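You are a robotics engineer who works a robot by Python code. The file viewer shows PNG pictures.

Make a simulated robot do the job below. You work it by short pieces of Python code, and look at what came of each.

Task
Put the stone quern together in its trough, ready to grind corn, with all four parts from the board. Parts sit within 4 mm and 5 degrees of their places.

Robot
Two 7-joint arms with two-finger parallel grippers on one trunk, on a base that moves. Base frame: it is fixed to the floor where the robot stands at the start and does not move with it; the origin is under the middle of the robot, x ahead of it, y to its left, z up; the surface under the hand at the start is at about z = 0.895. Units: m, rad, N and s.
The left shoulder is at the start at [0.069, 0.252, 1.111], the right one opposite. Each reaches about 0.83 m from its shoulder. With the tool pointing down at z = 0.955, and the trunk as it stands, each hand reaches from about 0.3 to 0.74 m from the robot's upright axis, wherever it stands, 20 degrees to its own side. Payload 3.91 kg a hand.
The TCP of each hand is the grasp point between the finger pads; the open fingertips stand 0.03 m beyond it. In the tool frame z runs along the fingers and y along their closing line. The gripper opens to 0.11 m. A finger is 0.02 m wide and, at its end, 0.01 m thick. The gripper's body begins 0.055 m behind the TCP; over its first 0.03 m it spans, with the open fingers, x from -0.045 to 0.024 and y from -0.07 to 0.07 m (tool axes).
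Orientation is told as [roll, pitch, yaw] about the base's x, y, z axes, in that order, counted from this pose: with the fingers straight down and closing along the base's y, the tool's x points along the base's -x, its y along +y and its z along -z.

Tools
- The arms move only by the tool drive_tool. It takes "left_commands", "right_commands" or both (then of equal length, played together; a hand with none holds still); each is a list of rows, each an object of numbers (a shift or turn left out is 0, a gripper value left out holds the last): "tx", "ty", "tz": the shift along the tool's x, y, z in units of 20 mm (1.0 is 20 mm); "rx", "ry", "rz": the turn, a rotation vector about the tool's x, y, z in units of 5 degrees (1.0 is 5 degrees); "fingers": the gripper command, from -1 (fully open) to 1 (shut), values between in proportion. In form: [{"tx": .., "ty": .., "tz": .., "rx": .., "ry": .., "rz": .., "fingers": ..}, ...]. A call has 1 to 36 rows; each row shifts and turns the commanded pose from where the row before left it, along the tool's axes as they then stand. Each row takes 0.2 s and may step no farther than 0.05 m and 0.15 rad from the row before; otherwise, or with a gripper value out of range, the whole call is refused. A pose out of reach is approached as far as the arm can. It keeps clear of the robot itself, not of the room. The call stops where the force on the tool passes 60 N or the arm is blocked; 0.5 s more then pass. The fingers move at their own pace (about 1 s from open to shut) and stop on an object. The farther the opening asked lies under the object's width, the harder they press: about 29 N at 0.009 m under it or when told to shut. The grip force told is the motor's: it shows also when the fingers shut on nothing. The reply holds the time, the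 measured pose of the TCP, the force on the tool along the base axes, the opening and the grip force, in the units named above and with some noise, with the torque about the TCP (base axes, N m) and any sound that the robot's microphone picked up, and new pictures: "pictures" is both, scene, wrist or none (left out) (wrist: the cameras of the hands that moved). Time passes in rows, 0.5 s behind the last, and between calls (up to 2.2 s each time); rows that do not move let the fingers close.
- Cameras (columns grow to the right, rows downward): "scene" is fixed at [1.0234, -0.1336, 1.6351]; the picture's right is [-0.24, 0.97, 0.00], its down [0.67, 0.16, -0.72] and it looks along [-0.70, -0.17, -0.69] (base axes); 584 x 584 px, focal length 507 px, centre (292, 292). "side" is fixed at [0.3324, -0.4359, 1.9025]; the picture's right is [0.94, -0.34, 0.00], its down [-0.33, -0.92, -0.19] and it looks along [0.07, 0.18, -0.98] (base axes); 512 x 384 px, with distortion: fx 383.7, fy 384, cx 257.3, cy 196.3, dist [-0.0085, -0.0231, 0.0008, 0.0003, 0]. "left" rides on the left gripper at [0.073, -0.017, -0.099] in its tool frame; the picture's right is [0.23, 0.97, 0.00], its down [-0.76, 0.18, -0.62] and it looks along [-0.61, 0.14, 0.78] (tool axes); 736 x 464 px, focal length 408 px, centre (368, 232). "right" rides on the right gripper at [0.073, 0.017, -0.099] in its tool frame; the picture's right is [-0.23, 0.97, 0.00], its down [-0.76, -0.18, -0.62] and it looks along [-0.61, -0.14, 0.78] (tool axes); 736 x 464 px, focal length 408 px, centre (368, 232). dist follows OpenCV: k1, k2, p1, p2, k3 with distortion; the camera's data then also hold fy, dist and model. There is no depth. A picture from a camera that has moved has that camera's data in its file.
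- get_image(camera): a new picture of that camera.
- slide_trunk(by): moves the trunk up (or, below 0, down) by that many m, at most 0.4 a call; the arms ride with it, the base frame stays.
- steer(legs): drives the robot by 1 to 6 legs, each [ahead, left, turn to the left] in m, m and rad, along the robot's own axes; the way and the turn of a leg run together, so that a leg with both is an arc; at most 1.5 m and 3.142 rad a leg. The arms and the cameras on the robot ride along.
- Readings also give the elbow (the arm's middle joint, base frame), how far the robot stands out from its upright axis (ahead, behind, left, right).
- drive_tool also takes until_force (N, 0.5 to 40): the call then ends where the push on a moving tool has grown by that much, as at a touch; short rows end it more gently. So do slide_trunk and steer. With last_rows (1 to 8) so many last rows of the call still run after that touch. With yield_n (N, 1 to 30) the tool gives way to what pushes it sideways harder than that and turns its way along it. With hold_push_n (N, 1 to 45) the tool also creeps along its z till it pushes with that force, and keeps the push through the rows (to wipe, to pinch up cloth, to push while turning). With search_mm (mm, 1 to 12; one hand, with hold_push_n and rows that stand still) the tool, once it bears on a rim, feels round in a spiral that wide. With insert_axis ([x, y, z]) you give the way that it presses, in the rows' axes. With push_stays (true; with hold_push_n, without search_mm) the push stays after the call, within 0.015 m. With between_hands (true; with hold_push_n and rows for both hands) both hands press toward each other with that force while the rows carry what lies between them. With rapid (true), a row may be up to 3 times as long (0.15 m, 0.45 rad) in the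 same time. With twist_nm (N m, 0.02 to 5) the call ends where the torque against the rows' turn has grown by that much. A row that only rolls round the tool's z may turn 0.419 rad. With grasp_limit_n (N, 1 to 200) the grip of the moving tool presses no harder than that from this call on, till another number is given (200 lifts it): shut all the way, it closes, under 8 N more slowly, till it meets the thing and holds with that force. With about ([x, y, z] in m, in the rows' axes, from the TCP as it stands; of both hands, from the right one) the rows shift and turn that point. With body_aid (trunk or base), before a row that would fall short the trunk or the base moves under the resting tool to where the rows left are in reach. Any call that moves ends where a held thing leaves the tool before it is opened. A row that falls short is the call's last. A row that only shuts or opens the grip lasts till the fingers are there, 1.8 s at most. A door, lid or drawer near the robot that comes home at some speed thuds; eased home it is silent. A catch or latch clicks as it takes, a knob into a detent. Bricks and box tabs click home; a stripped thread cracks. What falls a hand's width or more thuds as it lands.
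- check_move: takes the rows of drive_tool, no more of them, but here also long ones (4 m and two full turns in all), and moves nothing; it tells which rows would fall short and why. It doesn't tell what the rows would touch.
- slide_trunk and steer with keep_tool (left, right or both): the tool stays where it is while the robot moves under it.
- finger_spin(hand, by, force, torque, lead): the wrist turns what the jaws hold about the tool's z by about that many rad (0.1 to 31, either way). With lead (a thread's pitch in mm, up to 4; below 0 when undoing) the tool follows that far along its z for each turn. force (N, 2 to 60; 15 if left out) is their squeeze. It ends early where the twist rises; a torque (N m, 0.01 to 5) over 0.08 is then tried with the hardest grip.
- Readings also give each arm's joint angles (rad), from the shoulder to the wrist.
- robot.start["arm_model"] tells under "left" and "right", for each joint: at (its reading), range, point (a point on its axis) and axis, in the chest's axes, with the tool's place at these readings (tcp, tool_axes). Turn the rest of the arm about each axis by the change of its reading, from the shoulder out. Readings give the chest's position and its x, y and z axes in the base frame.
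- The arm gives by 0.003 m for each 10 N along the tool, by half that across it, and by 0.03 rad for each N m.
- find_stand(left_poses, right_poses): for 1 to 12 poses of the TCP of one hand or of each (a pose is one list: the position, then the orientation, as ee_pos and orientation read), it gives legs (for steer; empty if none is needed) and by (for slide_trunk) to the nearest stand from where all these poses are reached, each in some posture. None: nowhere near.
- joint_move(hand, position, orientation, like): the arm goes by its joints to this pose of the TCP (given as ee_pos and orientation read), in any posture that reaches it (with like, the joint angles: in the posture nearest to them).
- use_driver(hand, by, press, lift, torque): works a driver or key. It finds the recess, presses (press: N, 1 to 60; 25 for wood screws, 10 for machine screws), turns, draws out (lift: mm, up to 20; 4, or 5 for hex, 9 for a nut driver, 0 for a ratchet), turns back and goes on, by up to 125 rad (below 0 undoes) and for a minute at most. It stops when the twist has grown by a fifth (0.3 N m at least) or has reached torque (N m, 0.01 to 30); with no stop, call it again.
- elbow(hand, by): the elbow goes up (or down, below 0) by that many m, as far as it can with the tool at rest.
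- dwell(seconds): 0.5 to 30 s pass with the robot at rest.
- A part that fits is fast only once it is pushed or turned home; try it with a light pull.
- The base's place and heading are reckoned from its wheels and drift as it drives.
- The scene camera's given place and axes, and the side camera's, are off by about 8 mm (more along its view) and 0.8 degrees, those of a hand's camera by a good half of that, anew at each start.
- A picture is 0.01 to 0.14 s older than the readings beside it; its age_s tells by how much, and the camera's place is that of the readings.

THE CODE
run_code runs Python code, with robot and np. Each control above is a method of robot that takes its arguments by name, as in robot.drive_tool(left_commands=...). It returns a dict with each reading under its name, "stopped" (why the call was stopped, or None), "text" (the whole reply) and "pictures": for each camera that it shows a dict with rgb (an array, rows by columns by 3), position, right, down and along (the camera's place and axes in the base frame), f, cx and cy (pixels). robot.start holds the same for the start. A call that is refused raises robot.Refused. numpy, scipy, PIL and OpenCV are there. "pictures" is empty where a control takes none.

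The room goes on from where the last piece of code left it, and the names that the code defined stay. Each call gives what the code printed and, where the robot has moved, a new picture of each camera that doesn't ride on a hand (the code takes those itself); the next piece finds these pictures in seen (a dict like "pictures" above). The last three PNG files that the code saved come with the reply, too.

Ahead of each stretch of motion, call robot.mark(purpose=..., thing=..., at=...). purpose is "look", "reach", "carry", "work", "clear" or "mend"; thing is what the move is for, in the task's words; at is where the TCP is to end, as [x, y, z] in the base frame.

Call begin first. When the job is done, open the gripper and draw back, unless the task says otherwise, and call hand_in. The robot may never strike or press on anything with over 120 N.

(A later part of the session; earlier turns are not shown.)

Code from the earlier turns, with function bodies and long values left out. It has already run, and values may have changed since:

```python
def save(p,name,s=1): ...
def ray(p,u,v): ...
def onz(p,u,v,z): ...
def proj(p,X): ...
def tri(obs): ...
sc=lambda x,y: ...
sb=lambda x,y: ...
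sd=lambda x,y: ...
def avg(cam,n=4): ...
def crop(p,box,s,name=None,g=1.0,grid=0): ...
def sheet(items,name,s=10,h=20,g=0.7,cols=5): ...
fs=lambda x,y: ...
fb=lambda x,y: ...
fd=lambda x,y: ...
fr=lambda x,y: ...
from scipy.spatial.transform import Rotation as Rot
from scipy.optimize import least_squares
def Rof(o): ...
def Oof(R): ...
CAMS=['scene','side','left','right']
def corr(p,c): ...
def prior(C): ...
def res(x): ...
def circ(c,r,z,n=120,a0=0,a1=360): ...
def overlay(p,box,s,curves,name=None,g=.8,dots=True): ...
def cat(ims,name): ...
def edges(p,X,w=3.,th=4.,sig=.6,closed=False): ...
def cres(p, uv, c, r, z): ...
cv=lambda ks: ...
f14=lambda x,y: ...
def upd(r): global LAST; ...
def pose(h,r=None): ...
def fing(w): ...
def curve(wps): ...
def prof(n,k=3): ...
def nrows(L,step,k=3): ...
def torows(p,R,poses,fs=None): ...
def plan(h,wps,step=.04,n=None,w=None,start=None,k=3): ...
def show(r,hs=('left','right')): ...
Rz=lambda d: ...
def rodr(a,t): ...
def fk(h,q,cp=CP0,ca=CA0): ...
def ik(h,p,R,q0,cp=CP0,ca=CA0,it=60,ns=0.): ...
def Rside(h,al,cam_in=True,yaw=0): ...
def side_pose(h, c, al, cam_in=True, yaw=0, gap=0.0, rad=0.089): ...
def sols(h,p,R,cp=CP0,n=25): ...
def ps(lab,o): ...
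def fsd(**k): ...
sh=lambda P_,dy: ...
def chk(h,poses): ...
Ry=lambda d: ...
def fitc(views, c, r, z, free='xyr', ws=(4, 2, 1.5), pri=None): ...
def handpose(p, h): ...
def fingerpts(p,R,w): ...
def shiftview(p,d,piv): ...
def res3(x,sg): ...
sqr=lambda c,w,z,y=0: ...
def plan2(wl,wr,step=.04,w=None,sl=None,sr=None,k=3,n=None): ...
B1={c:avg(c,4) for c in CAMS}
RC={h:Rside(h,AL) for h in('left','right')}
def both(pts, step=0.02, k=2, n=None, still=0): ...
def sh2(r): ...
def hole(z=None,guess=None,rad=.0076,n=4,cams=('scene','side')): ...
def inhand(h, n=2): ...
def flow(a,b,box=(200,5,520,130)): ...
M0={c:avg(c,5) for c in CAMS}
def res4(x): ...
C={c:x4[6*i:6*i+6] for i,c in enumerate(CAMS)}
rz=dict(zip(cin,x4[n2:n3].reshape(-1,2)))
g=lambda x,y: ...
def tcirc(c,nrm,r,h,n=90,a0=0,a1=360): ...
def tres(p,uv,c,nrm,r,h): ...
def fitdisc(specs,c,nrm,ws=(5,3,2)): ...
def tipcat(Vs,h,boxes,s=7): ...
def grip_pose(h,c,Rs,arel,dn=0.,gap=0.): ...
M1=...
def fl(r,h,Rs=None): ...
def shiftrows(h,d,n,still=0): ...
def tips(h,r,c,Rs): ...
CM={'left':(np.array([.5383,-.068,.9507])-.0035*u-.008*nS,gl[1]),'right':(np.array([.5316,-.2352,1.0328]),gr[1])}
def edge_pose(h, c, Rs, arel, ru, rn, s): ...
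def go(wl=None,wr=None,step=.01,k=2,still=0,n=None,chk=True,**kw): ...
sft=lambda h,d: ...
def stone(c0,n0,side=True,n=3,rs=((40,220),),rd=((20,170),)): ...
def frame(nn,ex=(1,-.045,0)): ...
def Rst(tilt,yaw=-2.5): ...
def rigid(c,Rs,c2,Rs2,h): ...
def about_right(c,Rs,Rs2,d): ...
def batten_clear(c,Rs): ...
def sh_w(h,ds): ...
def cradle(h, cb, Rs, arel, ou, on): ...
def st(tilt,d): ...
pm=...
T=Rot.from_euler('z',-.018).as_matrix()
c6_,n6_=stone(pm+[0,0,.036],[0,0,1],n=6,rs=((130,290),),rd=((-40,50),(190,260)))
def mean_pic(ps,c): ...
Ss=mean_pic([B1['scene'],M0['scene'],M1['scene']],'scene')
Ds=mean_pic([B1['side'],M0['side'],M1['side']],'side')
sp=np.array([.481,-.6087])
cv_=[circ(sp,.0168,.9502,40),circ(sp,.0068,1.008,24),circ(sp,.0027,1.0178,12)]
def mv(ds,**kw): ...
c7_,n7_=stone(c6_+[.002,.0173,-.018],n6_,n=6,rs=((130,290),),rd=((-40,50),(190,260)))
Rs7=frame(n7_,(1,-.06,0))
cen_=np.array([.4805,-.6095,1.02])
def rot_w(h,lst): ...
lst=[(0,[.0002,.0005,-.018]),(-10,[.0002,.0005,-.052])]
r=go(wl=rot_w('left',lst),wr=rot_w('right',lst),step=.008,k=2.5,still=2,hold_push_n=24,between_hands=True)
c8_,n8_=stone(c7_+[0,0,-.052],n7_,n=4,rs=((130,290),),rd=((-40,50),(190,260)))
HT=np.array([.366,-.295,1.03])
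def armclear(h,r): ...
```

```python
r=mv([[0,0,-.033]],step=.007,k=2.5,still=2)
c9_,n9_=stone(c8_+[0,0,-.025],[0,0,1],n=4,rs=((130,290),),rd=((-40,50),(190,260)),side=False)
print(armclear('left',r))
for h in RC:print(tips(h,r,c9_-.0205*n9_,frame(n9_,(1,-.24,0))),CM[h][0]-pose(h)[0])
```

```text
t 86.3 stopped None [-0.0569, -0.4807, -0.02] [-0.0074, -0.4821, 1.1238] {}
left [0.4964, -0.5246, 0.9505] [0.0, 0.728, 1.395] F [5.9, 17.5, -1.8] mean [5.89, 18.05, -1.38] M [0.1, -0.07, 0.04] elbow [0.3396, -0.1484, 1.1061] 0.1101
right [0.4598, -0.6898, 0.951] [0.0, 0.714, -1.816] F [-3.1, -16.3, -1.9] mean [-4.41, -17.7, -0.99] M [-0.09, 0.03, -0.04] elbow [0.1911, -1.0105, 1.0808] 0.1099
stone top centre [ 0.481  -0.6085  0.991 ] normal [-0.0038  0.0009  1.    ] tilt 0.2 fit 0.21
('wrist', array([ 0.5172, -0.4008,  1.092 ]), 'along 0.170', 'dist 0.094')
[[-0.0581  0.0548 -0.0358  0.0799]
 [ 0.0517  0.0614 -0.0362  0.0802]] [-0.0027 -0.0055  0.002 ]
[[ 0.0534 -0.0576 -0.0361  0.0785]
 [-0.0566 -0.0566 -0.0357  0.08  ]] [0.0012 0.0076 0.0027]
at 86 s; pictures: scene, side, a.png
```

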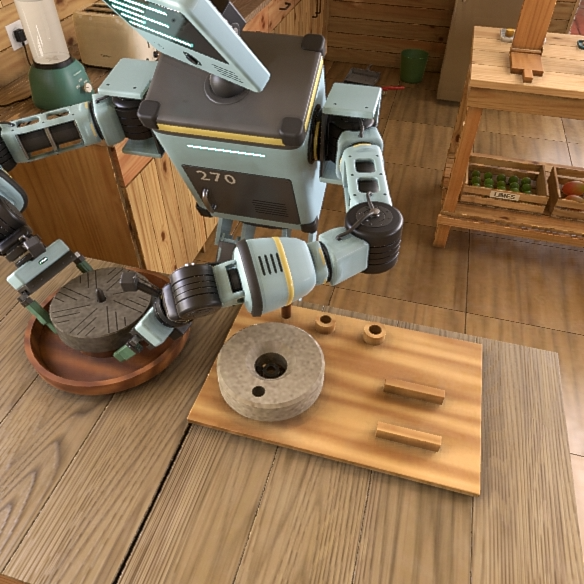

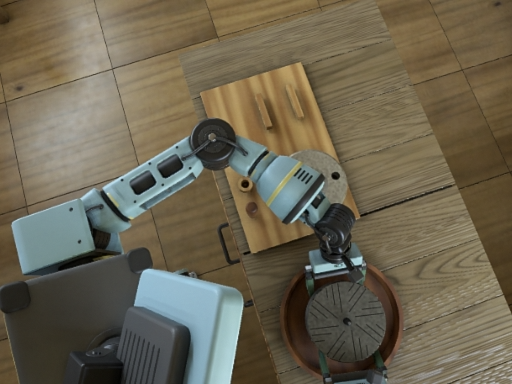

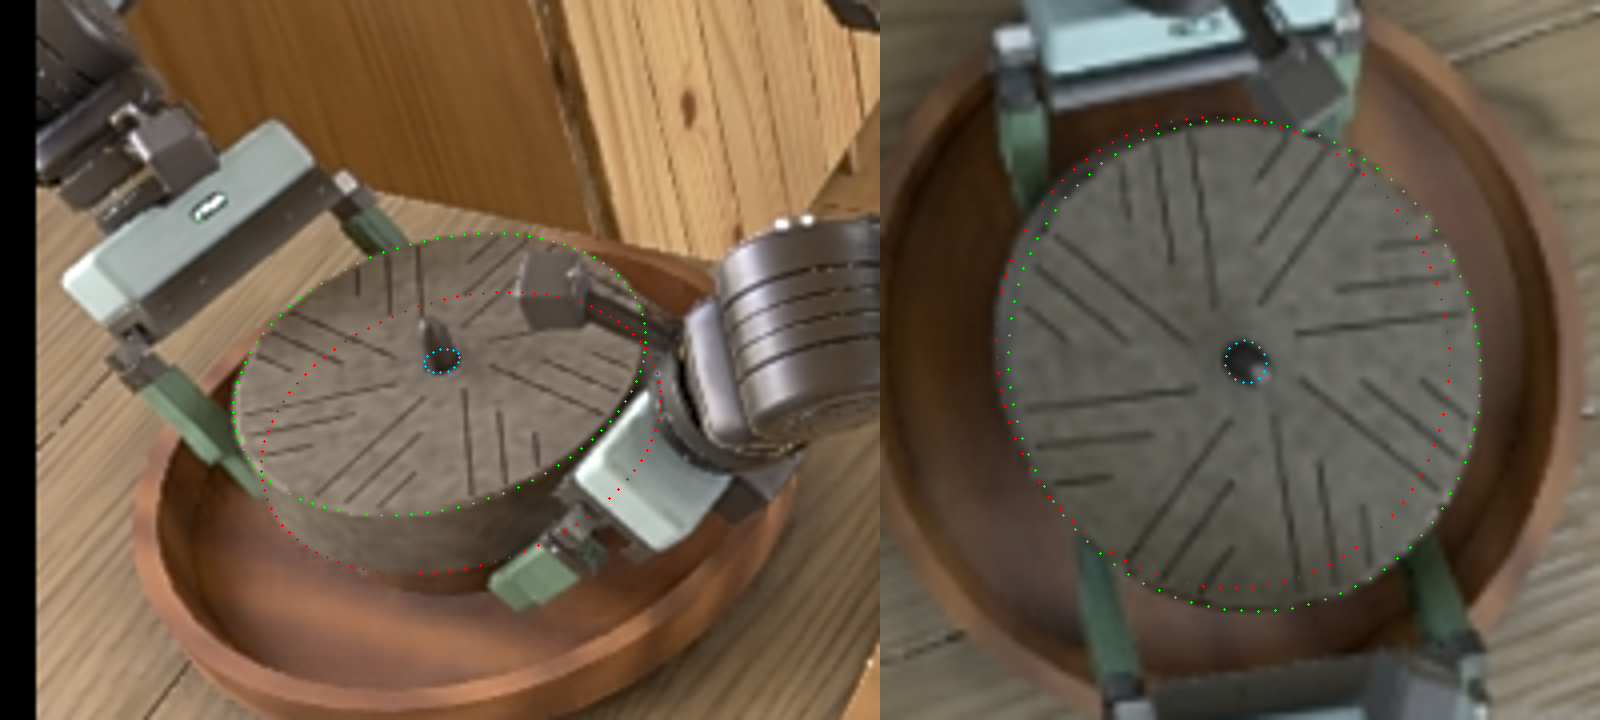

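```python
robot.mark(purpose='clear',thing='bed stone',at=[.455,-.72,1.03])
def out_w(h,lst):
    z=CM[h][1][:,2];o=-np.r_[z[:2],0];o/=np.linalg.norm(o);return [(CM[h][0]+o*a+[0,0,b],CM[h][1]) for a,b in lst]
lst=[(.013,0),(.027,.008),(.031,.035),(.031,.08)]
r=go(wl=out_w('left',lst),wr=out_w('right',lst),step=.018,k=2.5)
c10,n10=stone(c9_,[0,0,1],n=4,rs=((130,330),),rd=((-40,50),(190,260)),side=False)
V={c:corr(avg(c,4),C[c]) for c in('scene','side')}
print('runner eye',fitc([(V['scene'],[(100,260)])],[.528,-.28],*rz['eye'],'xy',ws=(2,1.5)),'hole',fitc([(V['scene'],[(0,355)])],[.592,-.282],*rz['hh'],'xy',ws=(2,1.5)),'bottom',fitc([(V['scene'],[(-60,60)])],[.528,-.28],*rz['runbot'],'xy',ws=(2,1.5)))
for h in RC:print(CM[h][0]-pose(h)[0],Oof(CM[h][1]))
```

```text
t 88.7 stopped None [-0.0569, -0.4807, -0.02] [-0.0061, -0.4821, 1.1239] {}
left [0.4988, -0.5017, 1.0321] [0.001, 0.735, 1.385] F [-0.5, 0.6, -0.4] mean None M [0.04, -0.01, 0.0] elbow [0.3331, -0.1328, 1.1415] 0.1101
right [0.4504, -0.7114, 1.0316] [0.005, 0.727, -1.81] F [-0.4, 0.0, 0.3] mean None M [0.0, -0.04, -0.02] elbow [0.1804, -1.0183, 1.1106] 0.1099
stone top centre [ 0.4807 -0.6087  0.9901] normal [0.0012 0.0038 1.    ] tilt 0.2 fit 0.25
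runner eye (array([ 0.5284, -0.2799,  0.0274,  0.9591]), 0.05, 32) hole (array([ 0.592 , -0.2824,  0.0103,  0.9729]), 0.15, 71) bottom (array([ 0.5282, -0.28  ,  0.0899,  0.9317]), 0.08, 24)
[0.0006 0.002  0.0004] [0.     0.733  1.3852]
[ 0.0033 -0.0009  0.0021] [ 0.      0.733  -1.8087]
at 89 s; pictures: scene, side, a.png
```

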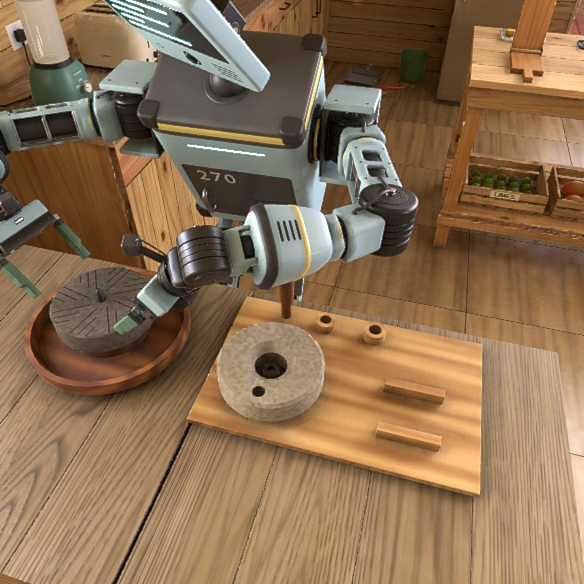

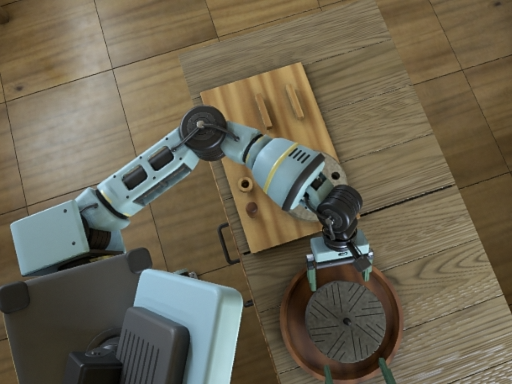

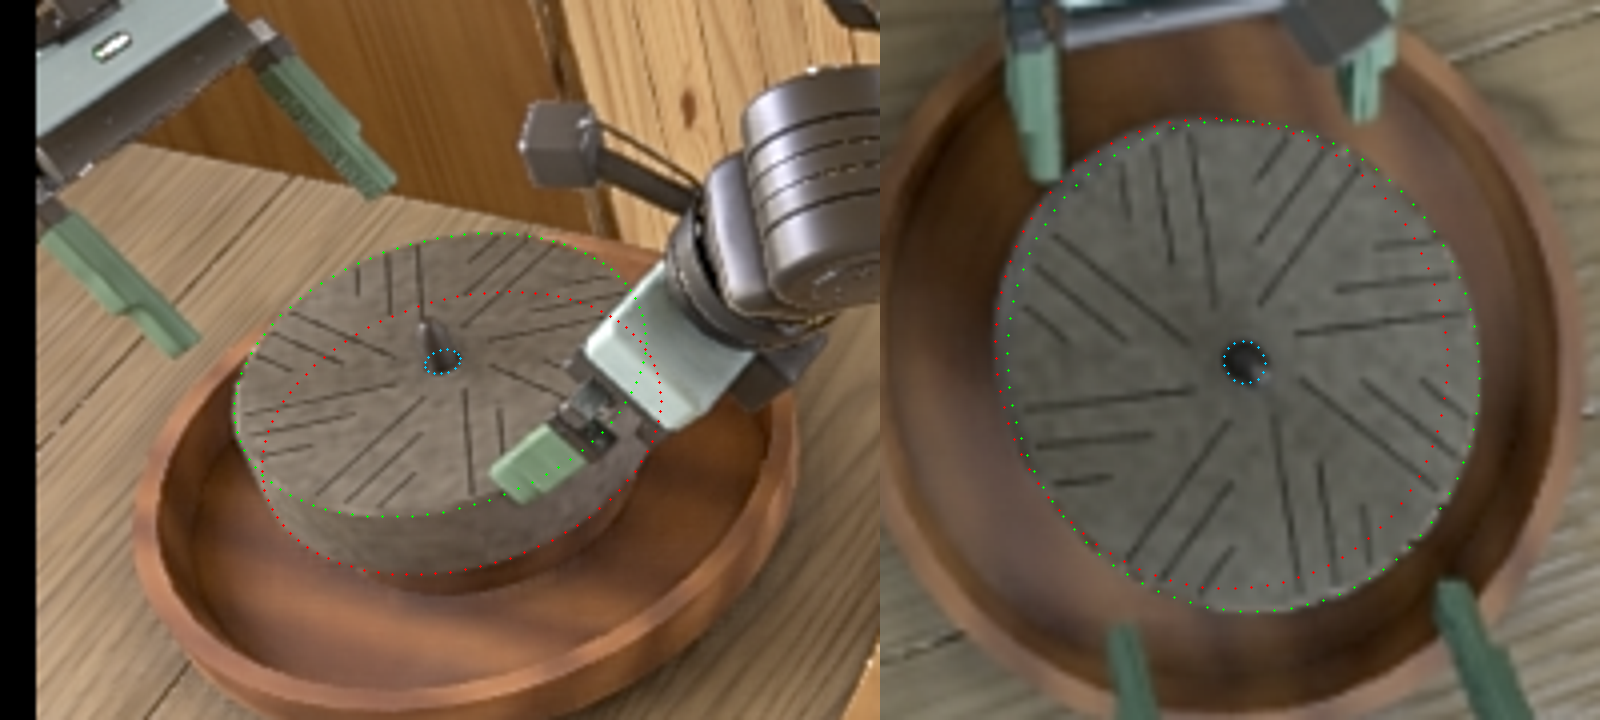

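```python
for h in RC:CM[h]=(pose(h)[0],CM[h][1])
runc=np.array([.5283,-.280,.9317]);RY=Rot.from_euler('z',-14,degrees=True).as_matrix();AR=49
RHr=.0708
def rp(h,c,ru,rn,s,Rs=RY,a=None):return edge_pose(h,c,Rs,a or AR,ru,rn,s)
hov={h:rp(h,runc,RHr+.012,.058,0) for h in RC};fin={h:rp(h,runc,RHr+.002,0,.011) for h in RC}
robot.mark(purpose='reach',thing='runner stone',at=fin['right'][0].tolist())
wl=[(CM['left'][0]+[.008,.045,.025],CM['left'][1]),(hov['left'][0]+[-.008,-.06,.04],hov['left'][1]),hov['left']]
wr=[(CM['right'][0]+[.004,.03,.028],CM['right'][1]),(hov['right'][0]+[-.008,-.07,.052],hov['right'][1]),hov['right']]
print(robot.check_move(**{h+'_commands':torows(*CM[h],w+[fin[h]]) for h,w in(('left',wl),('right',wr))})['text'])
r=go(wl=wl,wr=wr,step=.035,k=3);show(r)
N1={c:avg(c,3) for c in CAMS};cat([crop(N1['left'],(100,0,650,330),1),crop(N1['right'],(100,0,650,330),1)],'a.png');crop(N1['scene'],(20,150,440,450),3,'b.png')
```

```text
every row is in reach
t 91.8 stopped None [-0.0569, -0.4807, -0.02] [-0.0063, -0.4821, 1.1244] {}
left [0.5535, -0.1747, 1.005] [0.001, 0.72, 1.327] F [-0.4, 0.2, 0.6] mean None M [0.02, 0.01, 0.02] elbow [0.2764, -0.0231, 1.1234] 0.1101
right [0.5047, -0.3889, 1.0039] [0.005, 0.713, -1.814] F [-0.1, -0.1, -0.1] mean None M [0.01, -0.02, 0.04] elbow [0.3339, -0.7827, 1.1173] 0.1099
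t 91.8 stopped None base [-0.0569, -0.4807, -0.02] chest [-0.0063, -0.4821, 1.1244]
left [0.5535, -0.1747, 1.005] [0.001, 0.72, 1.327] F [-0.4, 0.2, 0.6] M [0.02, 0.01, 0.02] open 0.1101 0.0 elbow [0.2764, -0.0231, 1.1234] q [2.093, 0.778, -1.494, 0.955, -0.888, 1.667, -1.552]
right [0.5047, -0.3889, 1.0039] [0.005, 0.713, -1.814] F [-0.1, -0.1, -0.1] M [0.01, -0.02, 0.04] open 0.1099 0.1 elbow [0.3339, -0.7827, 1.1173] q [2.068, 0.216, -1.471, 1.443, 1.646, -0.962, 3.0]
at 92 s; pictures: scene, side, a.png, b.png
```

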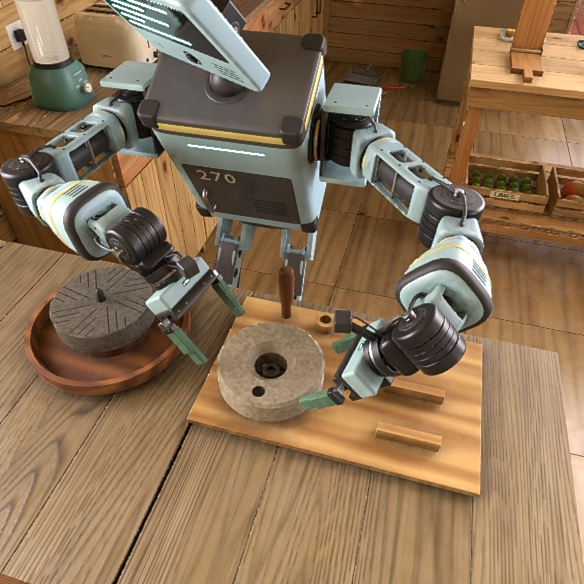

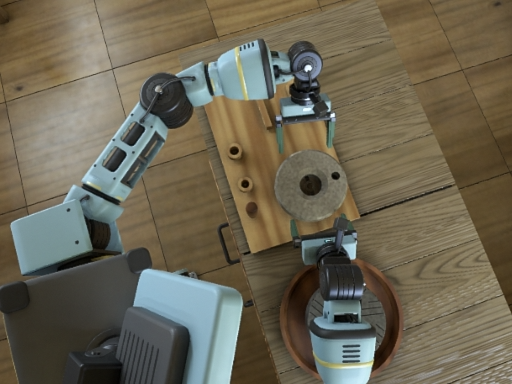

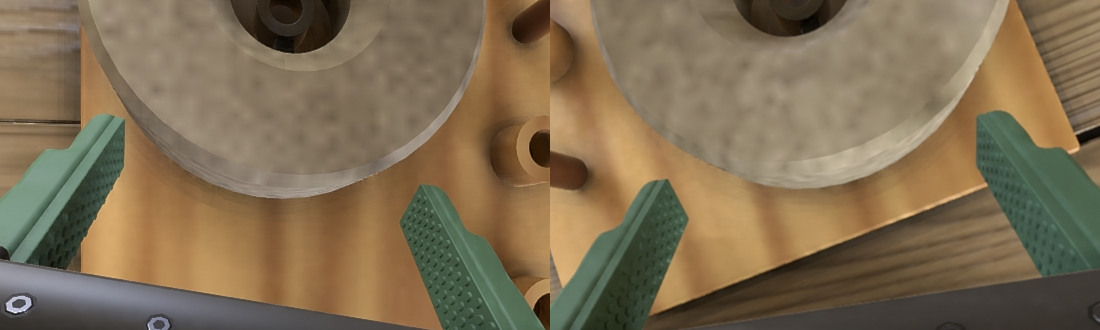

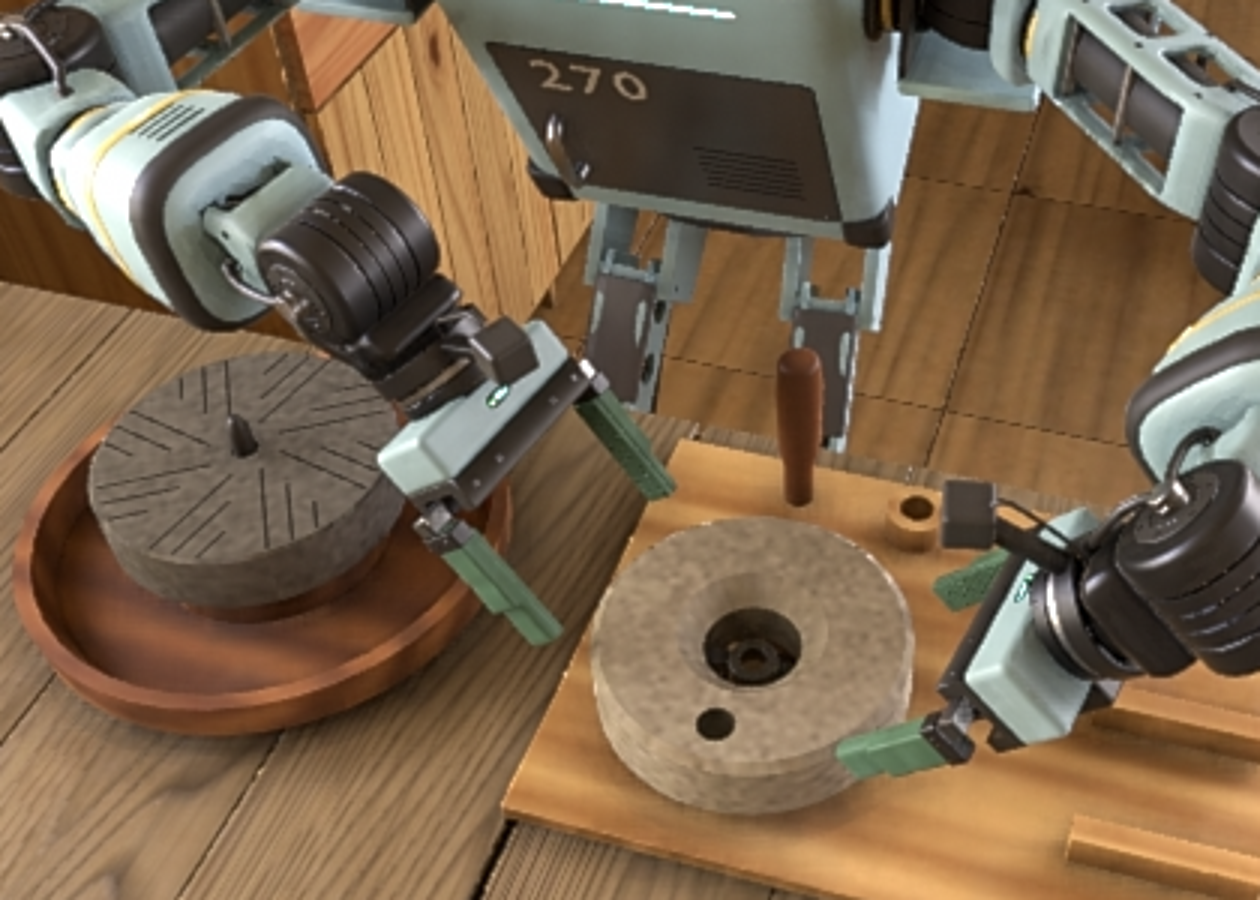

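```python
n1c={c:corr(N1[c],C[c]) for c in CAMS}
print('L',fitc([(n1c['left'],[(40,110)])],runc,*rz['runbot'],'xy',ws=(8,4,2)),fitc([(n1c['left'],[(10,140)])],runc,*rz['eye'],'xy',ws=(8,4,2)))
print('R',fitc([(n1c['right'],[(220,290)])],runc,*rz['runbot'],'xy',ws=(8,4,2)),fitc([(n1c['right'],[(200,320)])],runc,*rz['eye'],'xy',ws=(8,4,2)))
cp=np.array(r['chest position']);ca=np.array(r['chest axes']).T;SP=np.array([.4807,-.609,1.018])
def ik_elbow(h,p,R,q0,ez):
    f=lambda q:(lambda a,B,pts,_:np.r_[p-a,.3*Rot.from_matrix(R@B.T).as_rotvec(),pts[3][2]-ez])(*fk(h,q,cp,ca))
    s=least_squares(f,q0);return s.x,np.linalg.norm(s.fun),fk(h,s.x,cp,ca)[2]
def segd(pts,X):
    w,e=pts[5],pts[3];d=(e-w)/np.linalg.norm(e-w);t=(X-w)@d;return round(t,3),round(float(np.linalg.norm(X-w-t*d)),3)
for yaw in(-14,-5,5):
  for a in(49,55):
    Rs=Rot.from_euler('z',yaw,degrees=True).as_matrix()
    for ez in(1.08,1.14,1.2):
        q,e,pts=ik_elbow('right',*rp('right',runc,RHr,0,.011,Rs,a),r['right_joint angles'],ez)
        print(yaw,a,ez,np.round(q,2),round(e,4),'spindle',segd(pts,SP),'wrist',np.round(pts[5],3))
```

```text
L (array([ 0.5308, -0.279 ,  0.0899,  0.9317]), 0.13, 14) (array([ 0.5313, -0.2781,  0.0274,  0.9591]), 0.09, 25)
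R (array([ 0.5325, -0.2782,  0.0899,  0.9317]), 0.13, 14) (array([ 0.5321, -0.2789,  0.0274,  0.9591]), 0.08, 20)
-14 49 1.08 [ 1.96  0.16 -1.51  1.38  1.56 -0.88  2.98] 0.0 spindle (np.float64(0.106), 0.087) wrist [ 0.476 -0.489  1.083]
-14 49 1.14 [ 2.17  0.14 -1.81  1.38  1.85 -0.66  2.94] 0.0 spindle (np.float64(0.091), 0.102) wrist [ 0.476 -0.489  1.083]
-14 49 1.2 [ 2.37  0.05 -2.12  1.38  2.31 -0.45  2.71] 0.0 spindle (np.float64(0.069), 0.118) wrist [ 0.476 -0.489  1.083]
-14 55 1.08 [ 1.96  0.1  -1.46  1.32  1.53 -1.04  2.98] 0.0 spindle (np.float64(0.125), 0.096) wrist [ 0.48  -0.473  1.097]
-14 55 1.14 [ 2.16  0.1  -1.76  1.32  1.81 -0.82  2.95] 0.0 spindle (np.float64(0.109), 0.114) wrist [ 0.48  -0.473  1.097]
-14 55 1.2 [ 2.37  0.02 -2.08  1.32  2.23 -0.6   2.79] 0.0 spindle (np.float64(0.083), 0.134) wrist [ 0.48  -0.473  1.097]
-5 49 1.08 [ 1.96  0.12 -1.49  1.22  1.77 -0.95  2.63] 0.0 spindle (np.float64(0.112), 0.075) wrist [ 0.51  -0.494  1.083]
-5 49 1.14 [ 2.17  0.1  -1.84  1.22  2.16 -0.74  2.52] 0.0 spindle (np.float64(0.097), 0.094) wrist [ 0.51  -0.494  1.083]
-5 49 1.2 [ 2.38 -0.   -2.21  1.22  2.76 -0.57  2.19] 0.0 spindle (np.float64(0.074), 0.113) wrist [ 0.51  -0.494  1.083]
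-5 55 1.08 [ 1.95  0.06 -1.43  1.17  1.67 -1.09  2.67] 0.0 spindle (np.float64(0.13), 0.087) wrist [ 0.511 -0.478  1.097]
-5 55 1.14 [ 2.16  0.06 -1.79  1.17  2.05 -0.87  2.6 ] 0.0 spindle (np.float64(0.114), 0.108) wrist [ 0.511 -0.478  1.097]
-5 55 1.2 [ 2.38 -0.04 -2.17  1.17  2.59 -0.68  2.35] 0.0 spindle (np.float64(0.088), 0.129) wrist [ 0.511 -0.478  1.097]
5 49 1.08 [ 1.96  0.03 -1.46  0.98  1.94 -1.08  2.28] 0.0 spindle (np.float64(0.13), 0.07) wrist [ 0.547 -0.494  1.083]
5 49 1.14 [ 2.17  0.01 -1.9   0.98  2.46 -0.89  2.11] 0.0 spindle (np.float64(0.115), 0.093) wrist [ 0.547 -0.494  1.083]
5 49 1.2 [ 2.4  -0.15 -2.44  0.98  3.26 -0.81  1.73] 0.0 spindle (np.float64(0.089), 0.118) wrist [ 0.547 -0.494  1.083]
5 55 1.08 [ 1.95 -0.02 -1.39  0.94  1.79 -1.2   2.34] 0.0 spindle (np.float64(0.145), 0.082) wrist [ 0.546 -0.478  1.097]
5 55 1.14 [ 2.17 -0.03 -1.85  0.94  2.3  -0.99  2.22] 0.0 spindle (np.float64(0.128), 0.106) wrist [ 0.546 -0.478  1.097]
5 55 1.2 [ 2.4  -0.17 -2.39  0.94  3.06 -0.86  1.89] 0.0 spindle (np.float64(0.1), 0.133) wrist [ 0.546 -0.478  1.097]
at 92 s; pictures: none, as the robot has not moved
```

```python
r=upd(robot.elbow(hand='right',by=.06));show(r,['right'])
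def spclear(r):
    cp=np.array(r['chest position']);ca=np.array(r['chest axes']).T;return segd(fk('right',r['right_joint angles'],cp,ca)[2],SP)
print(spclear(r))
print({h:CM[h][0]-pose(h)[0] for h in RC})
CM['right']=(pose('right')[0],CM['right'][1]) if np.linalg.norm(CM['right'][0]-pose('right')[0])>.003 else CM['right']
runc=np.array([.5316,-.2786,.9317]);RY=Rot.from_euler('z',-8,degrees=True).as_matrix();AR=53
def rp(h,c,ru,rn,s,Rs=None,a=None):return edge_pose(h,c,RY if Rs is None else Rs,a or AR,ru,rn,s)
W={h:[rp(h,runc,RHr+.010,.032,0),rp(h,runc,RHr+.007,.003,0),rp(h,runc,RHr+.003,0,.012)] for h in RC}
if r['right_elbow'][2]>1.16:
    r=go(wl=W['left'],wr=W['right'],step=.014,k=2.5);show(r);print(spclear(r))
    for h in RC:print(tips(h,r,runc,RY),CM[h][0]-pose(h)[0])
    N2={c:avg(c,2) for c in CAMS};cat([crop(N2['left'],(100,0,650,330),1),crop(N2['right'],(100,0,650,330),1)],'a.png');crop(N2['scene'],(20,150,440,450),3,'b.png')
```

```text
t 92.9 stopped None base [-0.0569, -0.4807, -0.02] chest [-0.007, -0.4816, 1.1224]
right [0.5048, -0.389, 1.0042] [0.005, 0.713, -1.816] F [0.4, -0.6, -0.1] M [-0.03, 0.0, 0.01] open 0.1099 0.0 elbow [0.3265, -0.7791, 1.1848] q [2.309, 0.204, -1.794, 1.445, 1.96, -0.728, 2.927]
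(np.float64(0.07), 0.15)
{'left': array([0.0008, 0.0021, 0.0018]), 'right': array([-0.003 ,  0.0025,  0.0018])}
t 95.1 stopped None [-0.0569, -0.4807, -0.02] [-0.0076, -0.4819, 1.125] {}
left [0.5442, -0.1871, 0.9384] [-0.003, 0.646, 1.423] F [-0.1, 0.3, 0.4] mean None M [0.0, -0.01, 0.04] elbow [0.2603, -0.0007, 1.0977] 0.1101
right [0.5202, -0.3683, 0.9404] [0.007, 0.636, -1.713] F [-0.3, -0.2, 0.2] mean None M [0.0, -0.02, 0.02] elbow [0.3391, -0.7375, 1.1376] 0.1099
t 95.1 stopped None base [-0.0569, -0.4807, -0.02] chest [-0.0076, -0.4819, 1.125]
left [0.5442, -0.1871, 0.9384] [-0.003, 0.646, 1.423] F [-0.1, 0.3, 0.4] M [0.0, -0.01, 0.04] open 0.1101 0.2 elbow [0.2603, -0.0007, 1.0977] q [1.998, 0.862, -1.525, 1.176, -0.972, 1.433, -1.435]
right [0.5202, -0.3683, 0.9404] [0.007, 0.636, -1.713] F [-0.3, -0.2, 0.2] M [0.0, -0.02, 0.02] open 0.1099 0.0 elbow [0.3391, -0.7375, 1.1376] q [2.159, 0.079, -1.784, 1.22, 1.983, -0.813, 2.695]
(np.float64(0.108), 0.105)
[[-0.0554  0.067  -0.0116  0.0869]
 [ 0.0546  0.0663 -0.0113  0.0859]] [ 0.0002 -0.0001  0.0019]
[[ 0.0565 -0.0652 -0.0094  0.0863]
 [-0.0535 -0.0645 -0.01    0.0838]] [-0.0014 -0.0017 -0.0001]
at 95 s; pictures: scene, side, a.png, b.png
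```

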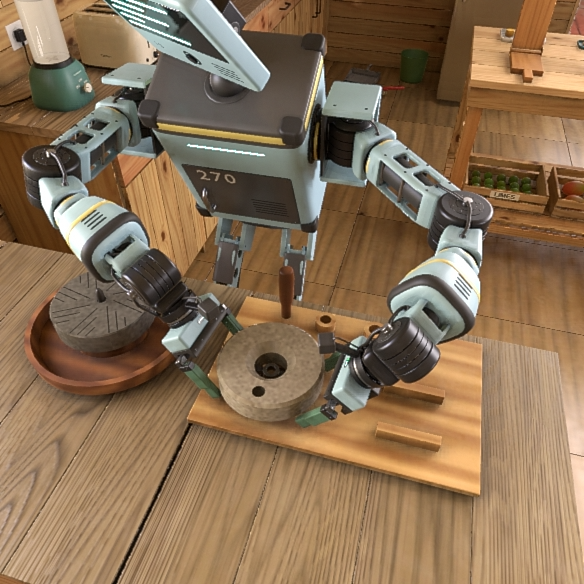

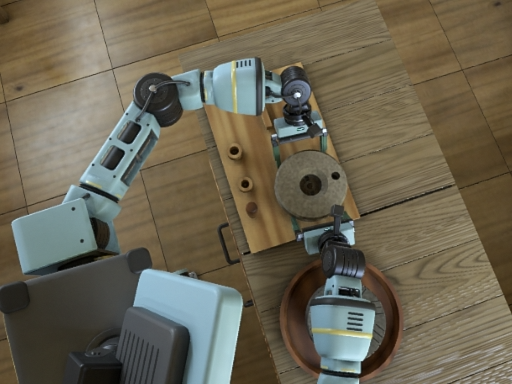

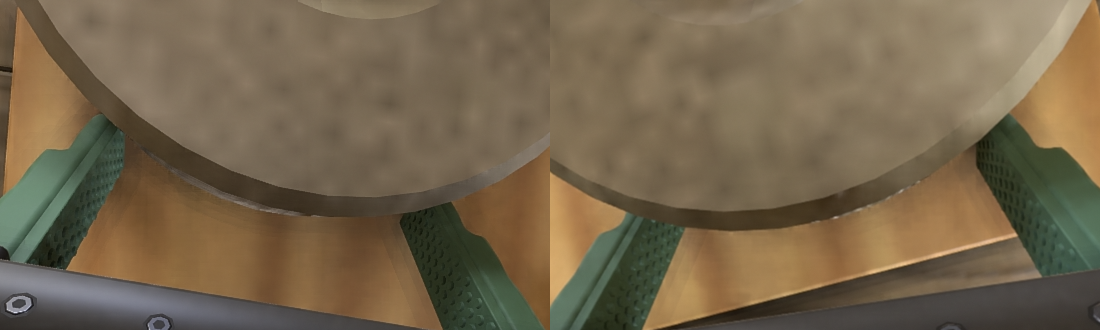

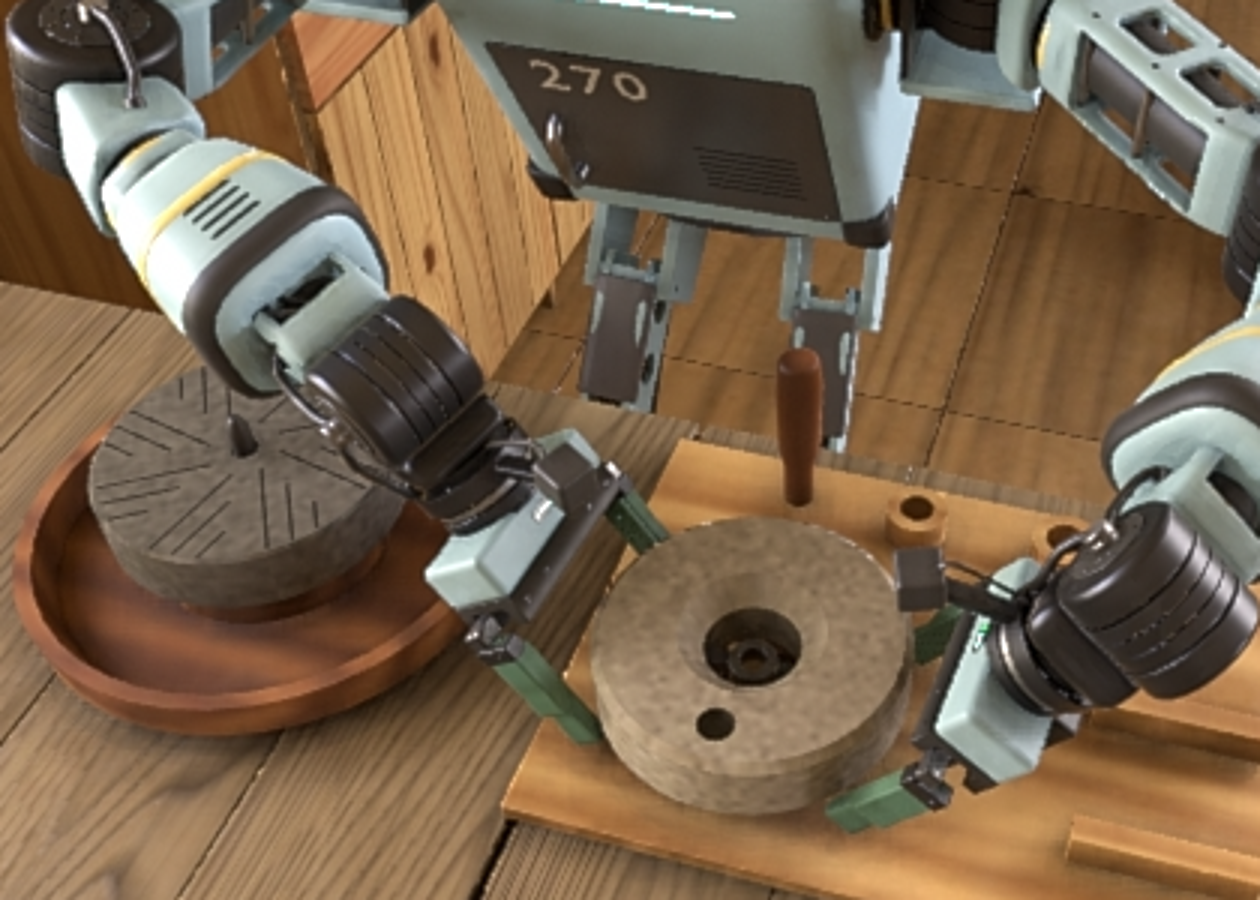

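```python
robot.mark(purpose='carry',thing='runner stone',at=[.472,-.70,1.0])
bias={'left':np.array([0,0,.0012]),'right':np.array([-.001,-.001,-.0003])}
def rpb(h,c,ru,rn,s=.012,Rs=None):
    p,R=rp(h,c,ru,rn,s,Rs);return p+bias[h],R
W={h:[rpb(h,runc,RHr-.004,.001),rpb(h,runc,RHr-.0095,.0075),rpb(h,runc,RHr-.0098,.02)] for h in RC}
r=go(wl=W['left'],wr=W['right'],step=.005,k=1.5,still=2)
def runner(c0,cams=('scene','side'),n=3,name='a.png'):
    V={c:corr(avg(c,n),C[c]) for c in('scene','side')}
    sp=[(V['scene'],.0274,-.0142,190,350),(V['scene'],.0899,-.0416,-45,45),(V['scene'],.085,0,150,220),(V['side'],.0274,-.0142,0,355)]
    sp[0]=(V['scene'],.0274,-.0142,110,270)
    c,nn,e=fitdisc([s for s in sp if any(s[0] is V[k] for k in cams)],c0,[0,0,1],ws=(4,3,2,1.5))
    cv_=[tcirc(c,nn,.085,0),tcirc(c,nn,.0899,-.0416),tcirc(c,nn,.0274,-.0142,40),tcirc(c,nn,.0077,-.027,16)];a=proj(V['scene'],c).astype(int);b=proj(V['side'],c).astype(int)
    cat([overlay(V['scene'],(a[0]-90,a[1]-70,a[0]+90,a[1]+80),5,cv_),overlay(V['side'],(b[0]-55,b[1]-55,b[0]+55,b[1]+55),7,cv_)],name)
    print('runner top centre',c,'normal',nn,'tilt %.1f'%np.degrees(np.arccos(nn[2])),'fit',e);return c,nn
OFF=np.array([.0033,.0014,0])
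cr1,nr1=runner([.5283,-.28,.985])
for h in RC:print(tips(h,r,cr1+OFF-[0,0,.0416],RY),CM[h][0]-pose(h)[0])
```

```text
t 97.0 stopped None [-0.0569, -0.4807, -0.02] [-0.0047, -0.4805, 1.1241] {}
left [0.5431, -0.1894, 0.9545] [0.003, 0.621, 1.438] F [4.0, 20.6, -12.4] mean [4.07, 21.79, -12.24] M [0.49, -0.14, -0.06] elbow [0.2593, 0.0008, 1.1115] 0.1101
right [0.522, -0.3647, 0.9521] [0.001, 0.603, -1.711] F [-4.1, -21.6, -12.9] mean [-3.87, -21.52, -12.94] M [-0.51, 0.11, 0.36] elbow [0.3355, -0.7307, 1.1474] 0.1099
runner top centre [ 0.5295 -0.2791  0.986 ] normal [ 0.0069 -0.0401  0.9992] tilt 2.3 fit 0.11
[[-0.057   0.0633 -0.0086  0.0852]
 [ 0.053   0.0638 -0.0089  0.083 ]] [-0.0004 -0.0105  0.007 ]
[[ 0.0565 -0.0628 -0.0115  0.0845]
 [-0.0535 -0.0627 -0.0116  0.0825]] [-0.0025  0.0064  0.0079]
at 97 s; pictures: scene, side, a.png
```

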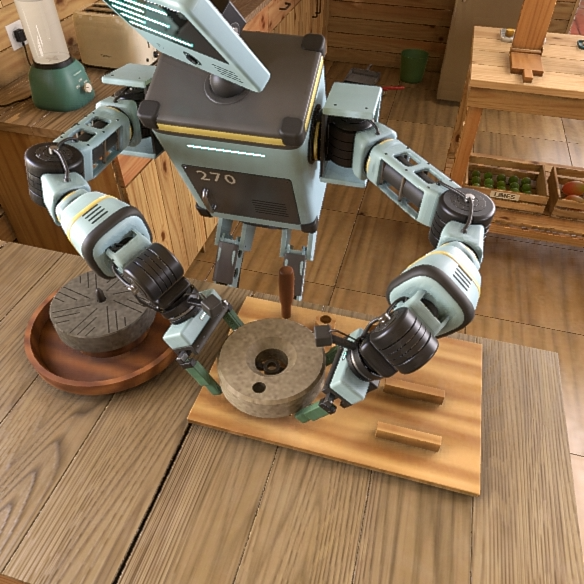

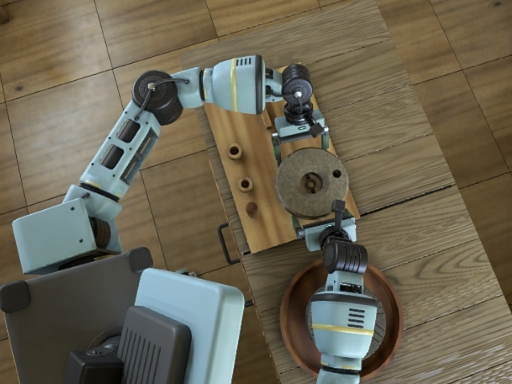

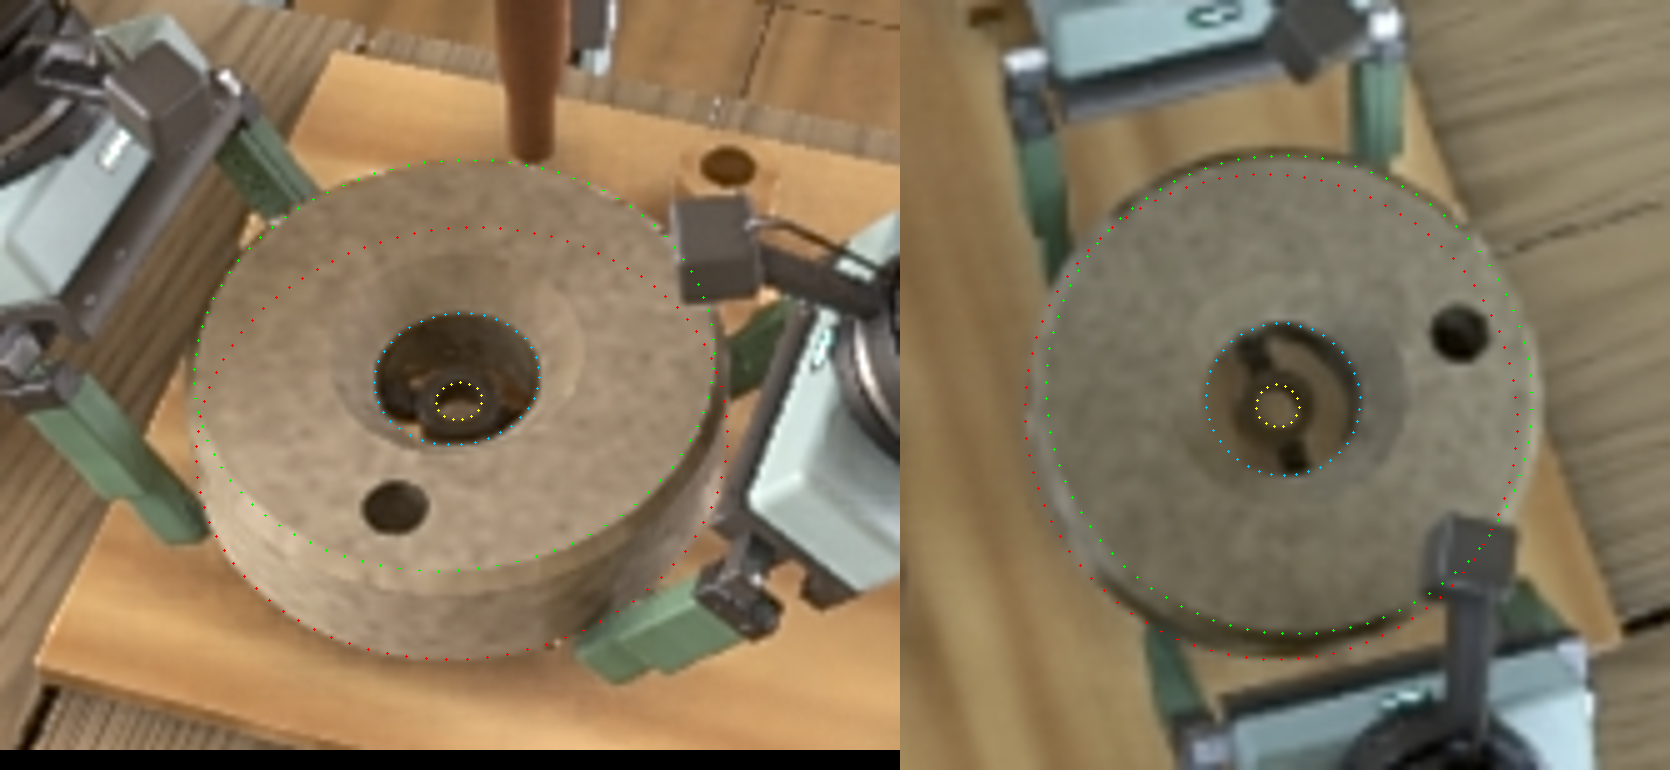

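```python
d=np.array([.4807,-.609,0])-np.r_[cr1[:2],0]
ds=np.array([[0,0,.03],[.02*d[0],.09*d[1],.075],[.3*d[0],.35*d[1],.098],[.85*d[0],.87*d[1],.098],[d[0],d[1],.087]])
tl_=np.array([[0,0,-.002]]*5)
r=go(wl=sh_w('left',ds+tl_),wr=sh_w('right',ds-tl_),step=.015,k=4,still=2)
print(armclear('left',r))
cr2,nr2=runner(cr1+ds[-1],n=6)
for h in RC:print(tips(h,r,cr2+OFF-[0,0,.0416],RY),CM[h][0]-pose(h)[0])
```

```text
t 103.7 stopped None [-0.0569, -0.4807, -0.02] [-0.0044, -0.4814, 1.1215] {}
left [0.4956, -0.5196, 1.0398] [0.006, 0.614, 1.422] F [-0.1, 24.7, -13.2] mean [0.38, 24.3, -13.29] M [0.52, -0.08, -0.42] elbow [0.3364, -0.1604, 1.1662] 0.1102
right [0.4716, -0.6952, 1.0438] [-0.002, 0.608, -1.73] F [-0.4, -24.2, -12.0] mean [-1.03, -24.94, -11.73] M [-0.5, 0.01, -0.04] elbow [0.211, -0.9908, 1.1659] 0.11
('wrist', array([ 0.5136, -0.4118,  1.1943]), 'along 0.194', 'dist 0.157')
runner top centre [ 0.4845 -0.6075  1.073 ] normal [0.0105 0.0301 0.9995] tilt 1.8 fit 0.12
[[-0.0598  0.0623 -0.0103  0.0863]
 [ 0.0502  0.0609 -0.0109  0.079 ]] [-0.0017 -0.0102  0.0067]
[[ 0.0517 -0.0665 -0.0068  0.0842]
 [-0.0582 -0.0645 -0.0067  0.0869]] [-0.0009  0.0069  0.0052]
at 104 s; pictures: scene, side, a.png
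```

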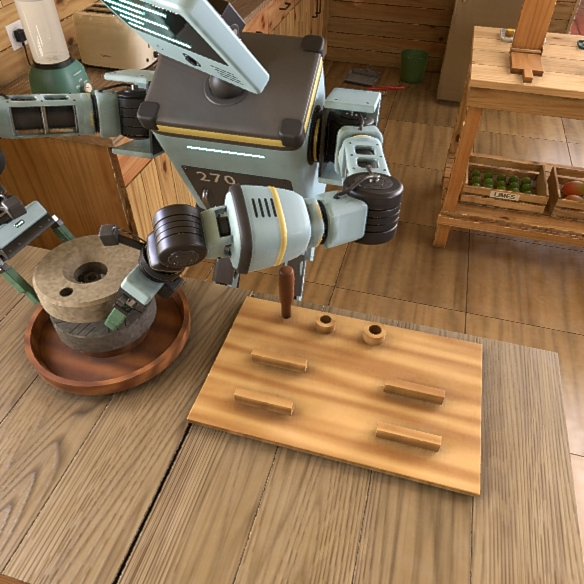

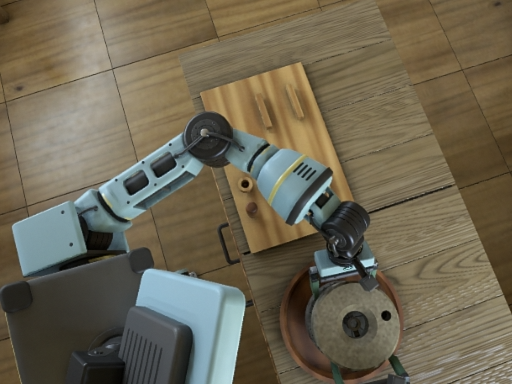

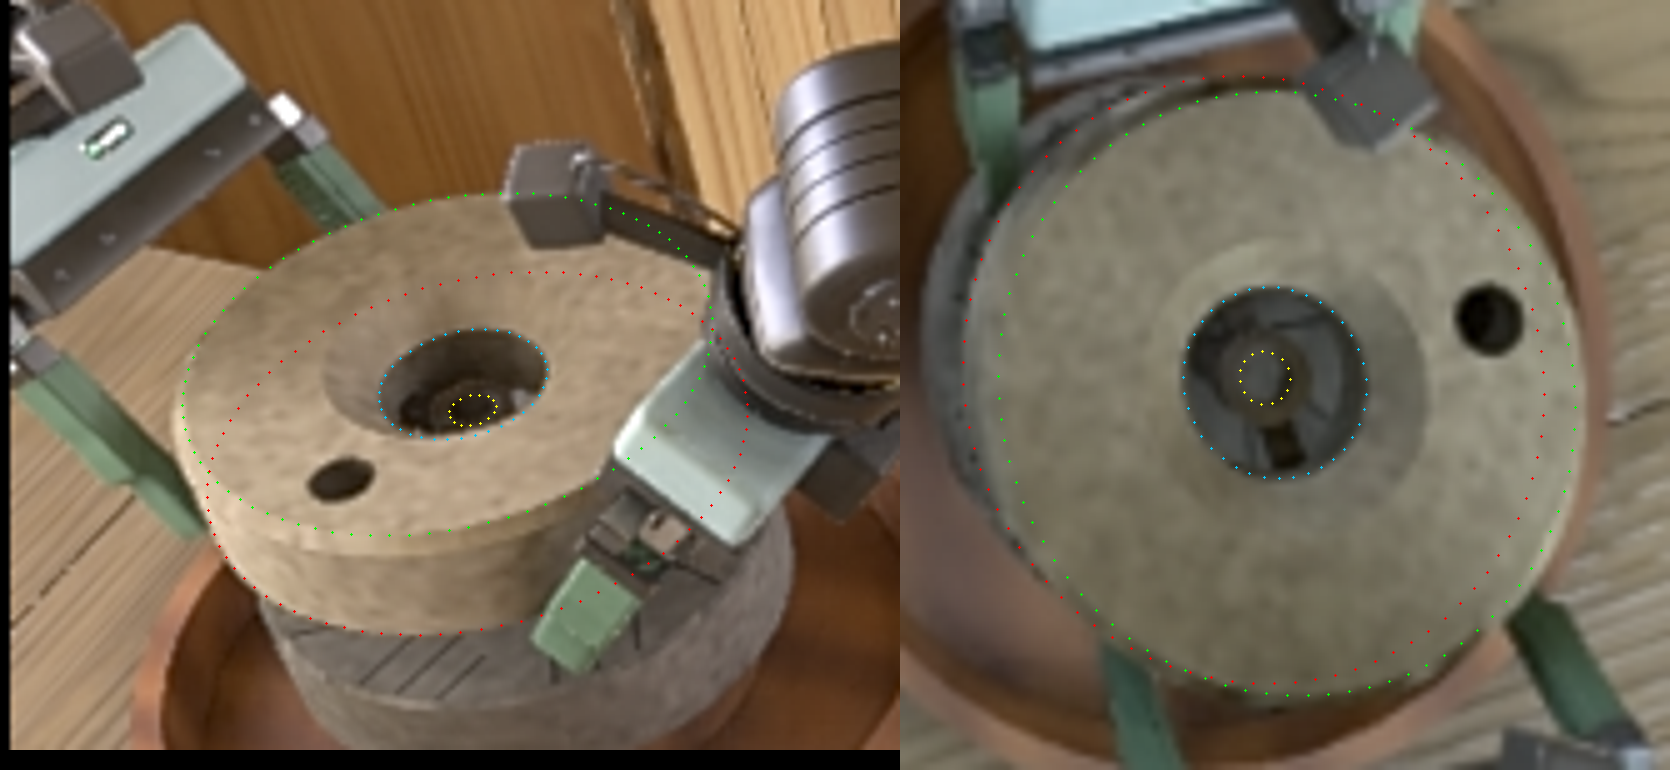

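```python
r=go(wl=sh_w('left',[[-.0035,-.0004,-.008]]),wr=sh_w('right',[[-.0035,-.0004,-.012]]),step=.004,k=1.5,still=2)
cr3,nr3=runner(cr2+[-.0035,-.0014,-.01],n=6)
V={c:corr(avg(c,6),C[c]) for c in('scene','side')}
print('handle hole',fitc([(V['scene'],[(0,355)]),(V['side'],[(0,355)])],cr3[:2]+[.0635,-.002],.0103,cr3[2],'xyz',ws=(4,2,1.5)))
print('eye',fitc([(V['scene'],[(110,270)]),(V['side'],[(0,355)])],cr3[:2],.0274,cr3[2]-.0142,'xyz',ws=(2,1.5)))
for h in RC:print(tips(h,r,cr3+OFF*.3-[0,0,.0416],RY))
```

```text
t 105.2 stopped None [-0.0569, -0.4807, -0.02] [-0.0056, -0.4824, 1.1233] {}
left [0.4911, -0.5206, 1.0309] [0.007, 0.614, 1.424] F [1.9, 26.6, -12.3] mean [0.98, 25.91, -12.88] M [0.52, -0.09, -0.39] elbow [0.3381, -0.1555, 1.1625] 0.1102
right [0.467, -0.6956, 1.032] [-0.002, 0.608, -1.73] F [-0.9, -26.5, -12.4] mean [-1.1, -26.22, -12.56] M [-0.57, 0.04, 0.01] elbow [0.2041, -0.9926, 1.17] 0.11
runner top centre [ 0.4804 -0.6092  1.0631] normal [0.0094 0.0089 0.9999] tilt 0.7 fit 0.09
handle hole (array([ 0.544 , -0.6125,  0.0103,  1.0627]), 0.16, 142)
eye (array([ 0.4801, -0.6092,  0.0274,  1.0494]), 0.08, 103)
[[-0.058   0.0641 -0.0093  0.0865]
 [ 0.052   0.0629 -0.0099  0.0816]]
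[[ 0.0533 -0.064  -0.0087  0.0833]
 [-0.0567 -0.062  -0.0086  0.084 ]]
at 105 s; pictures: scene, side, a.png
```

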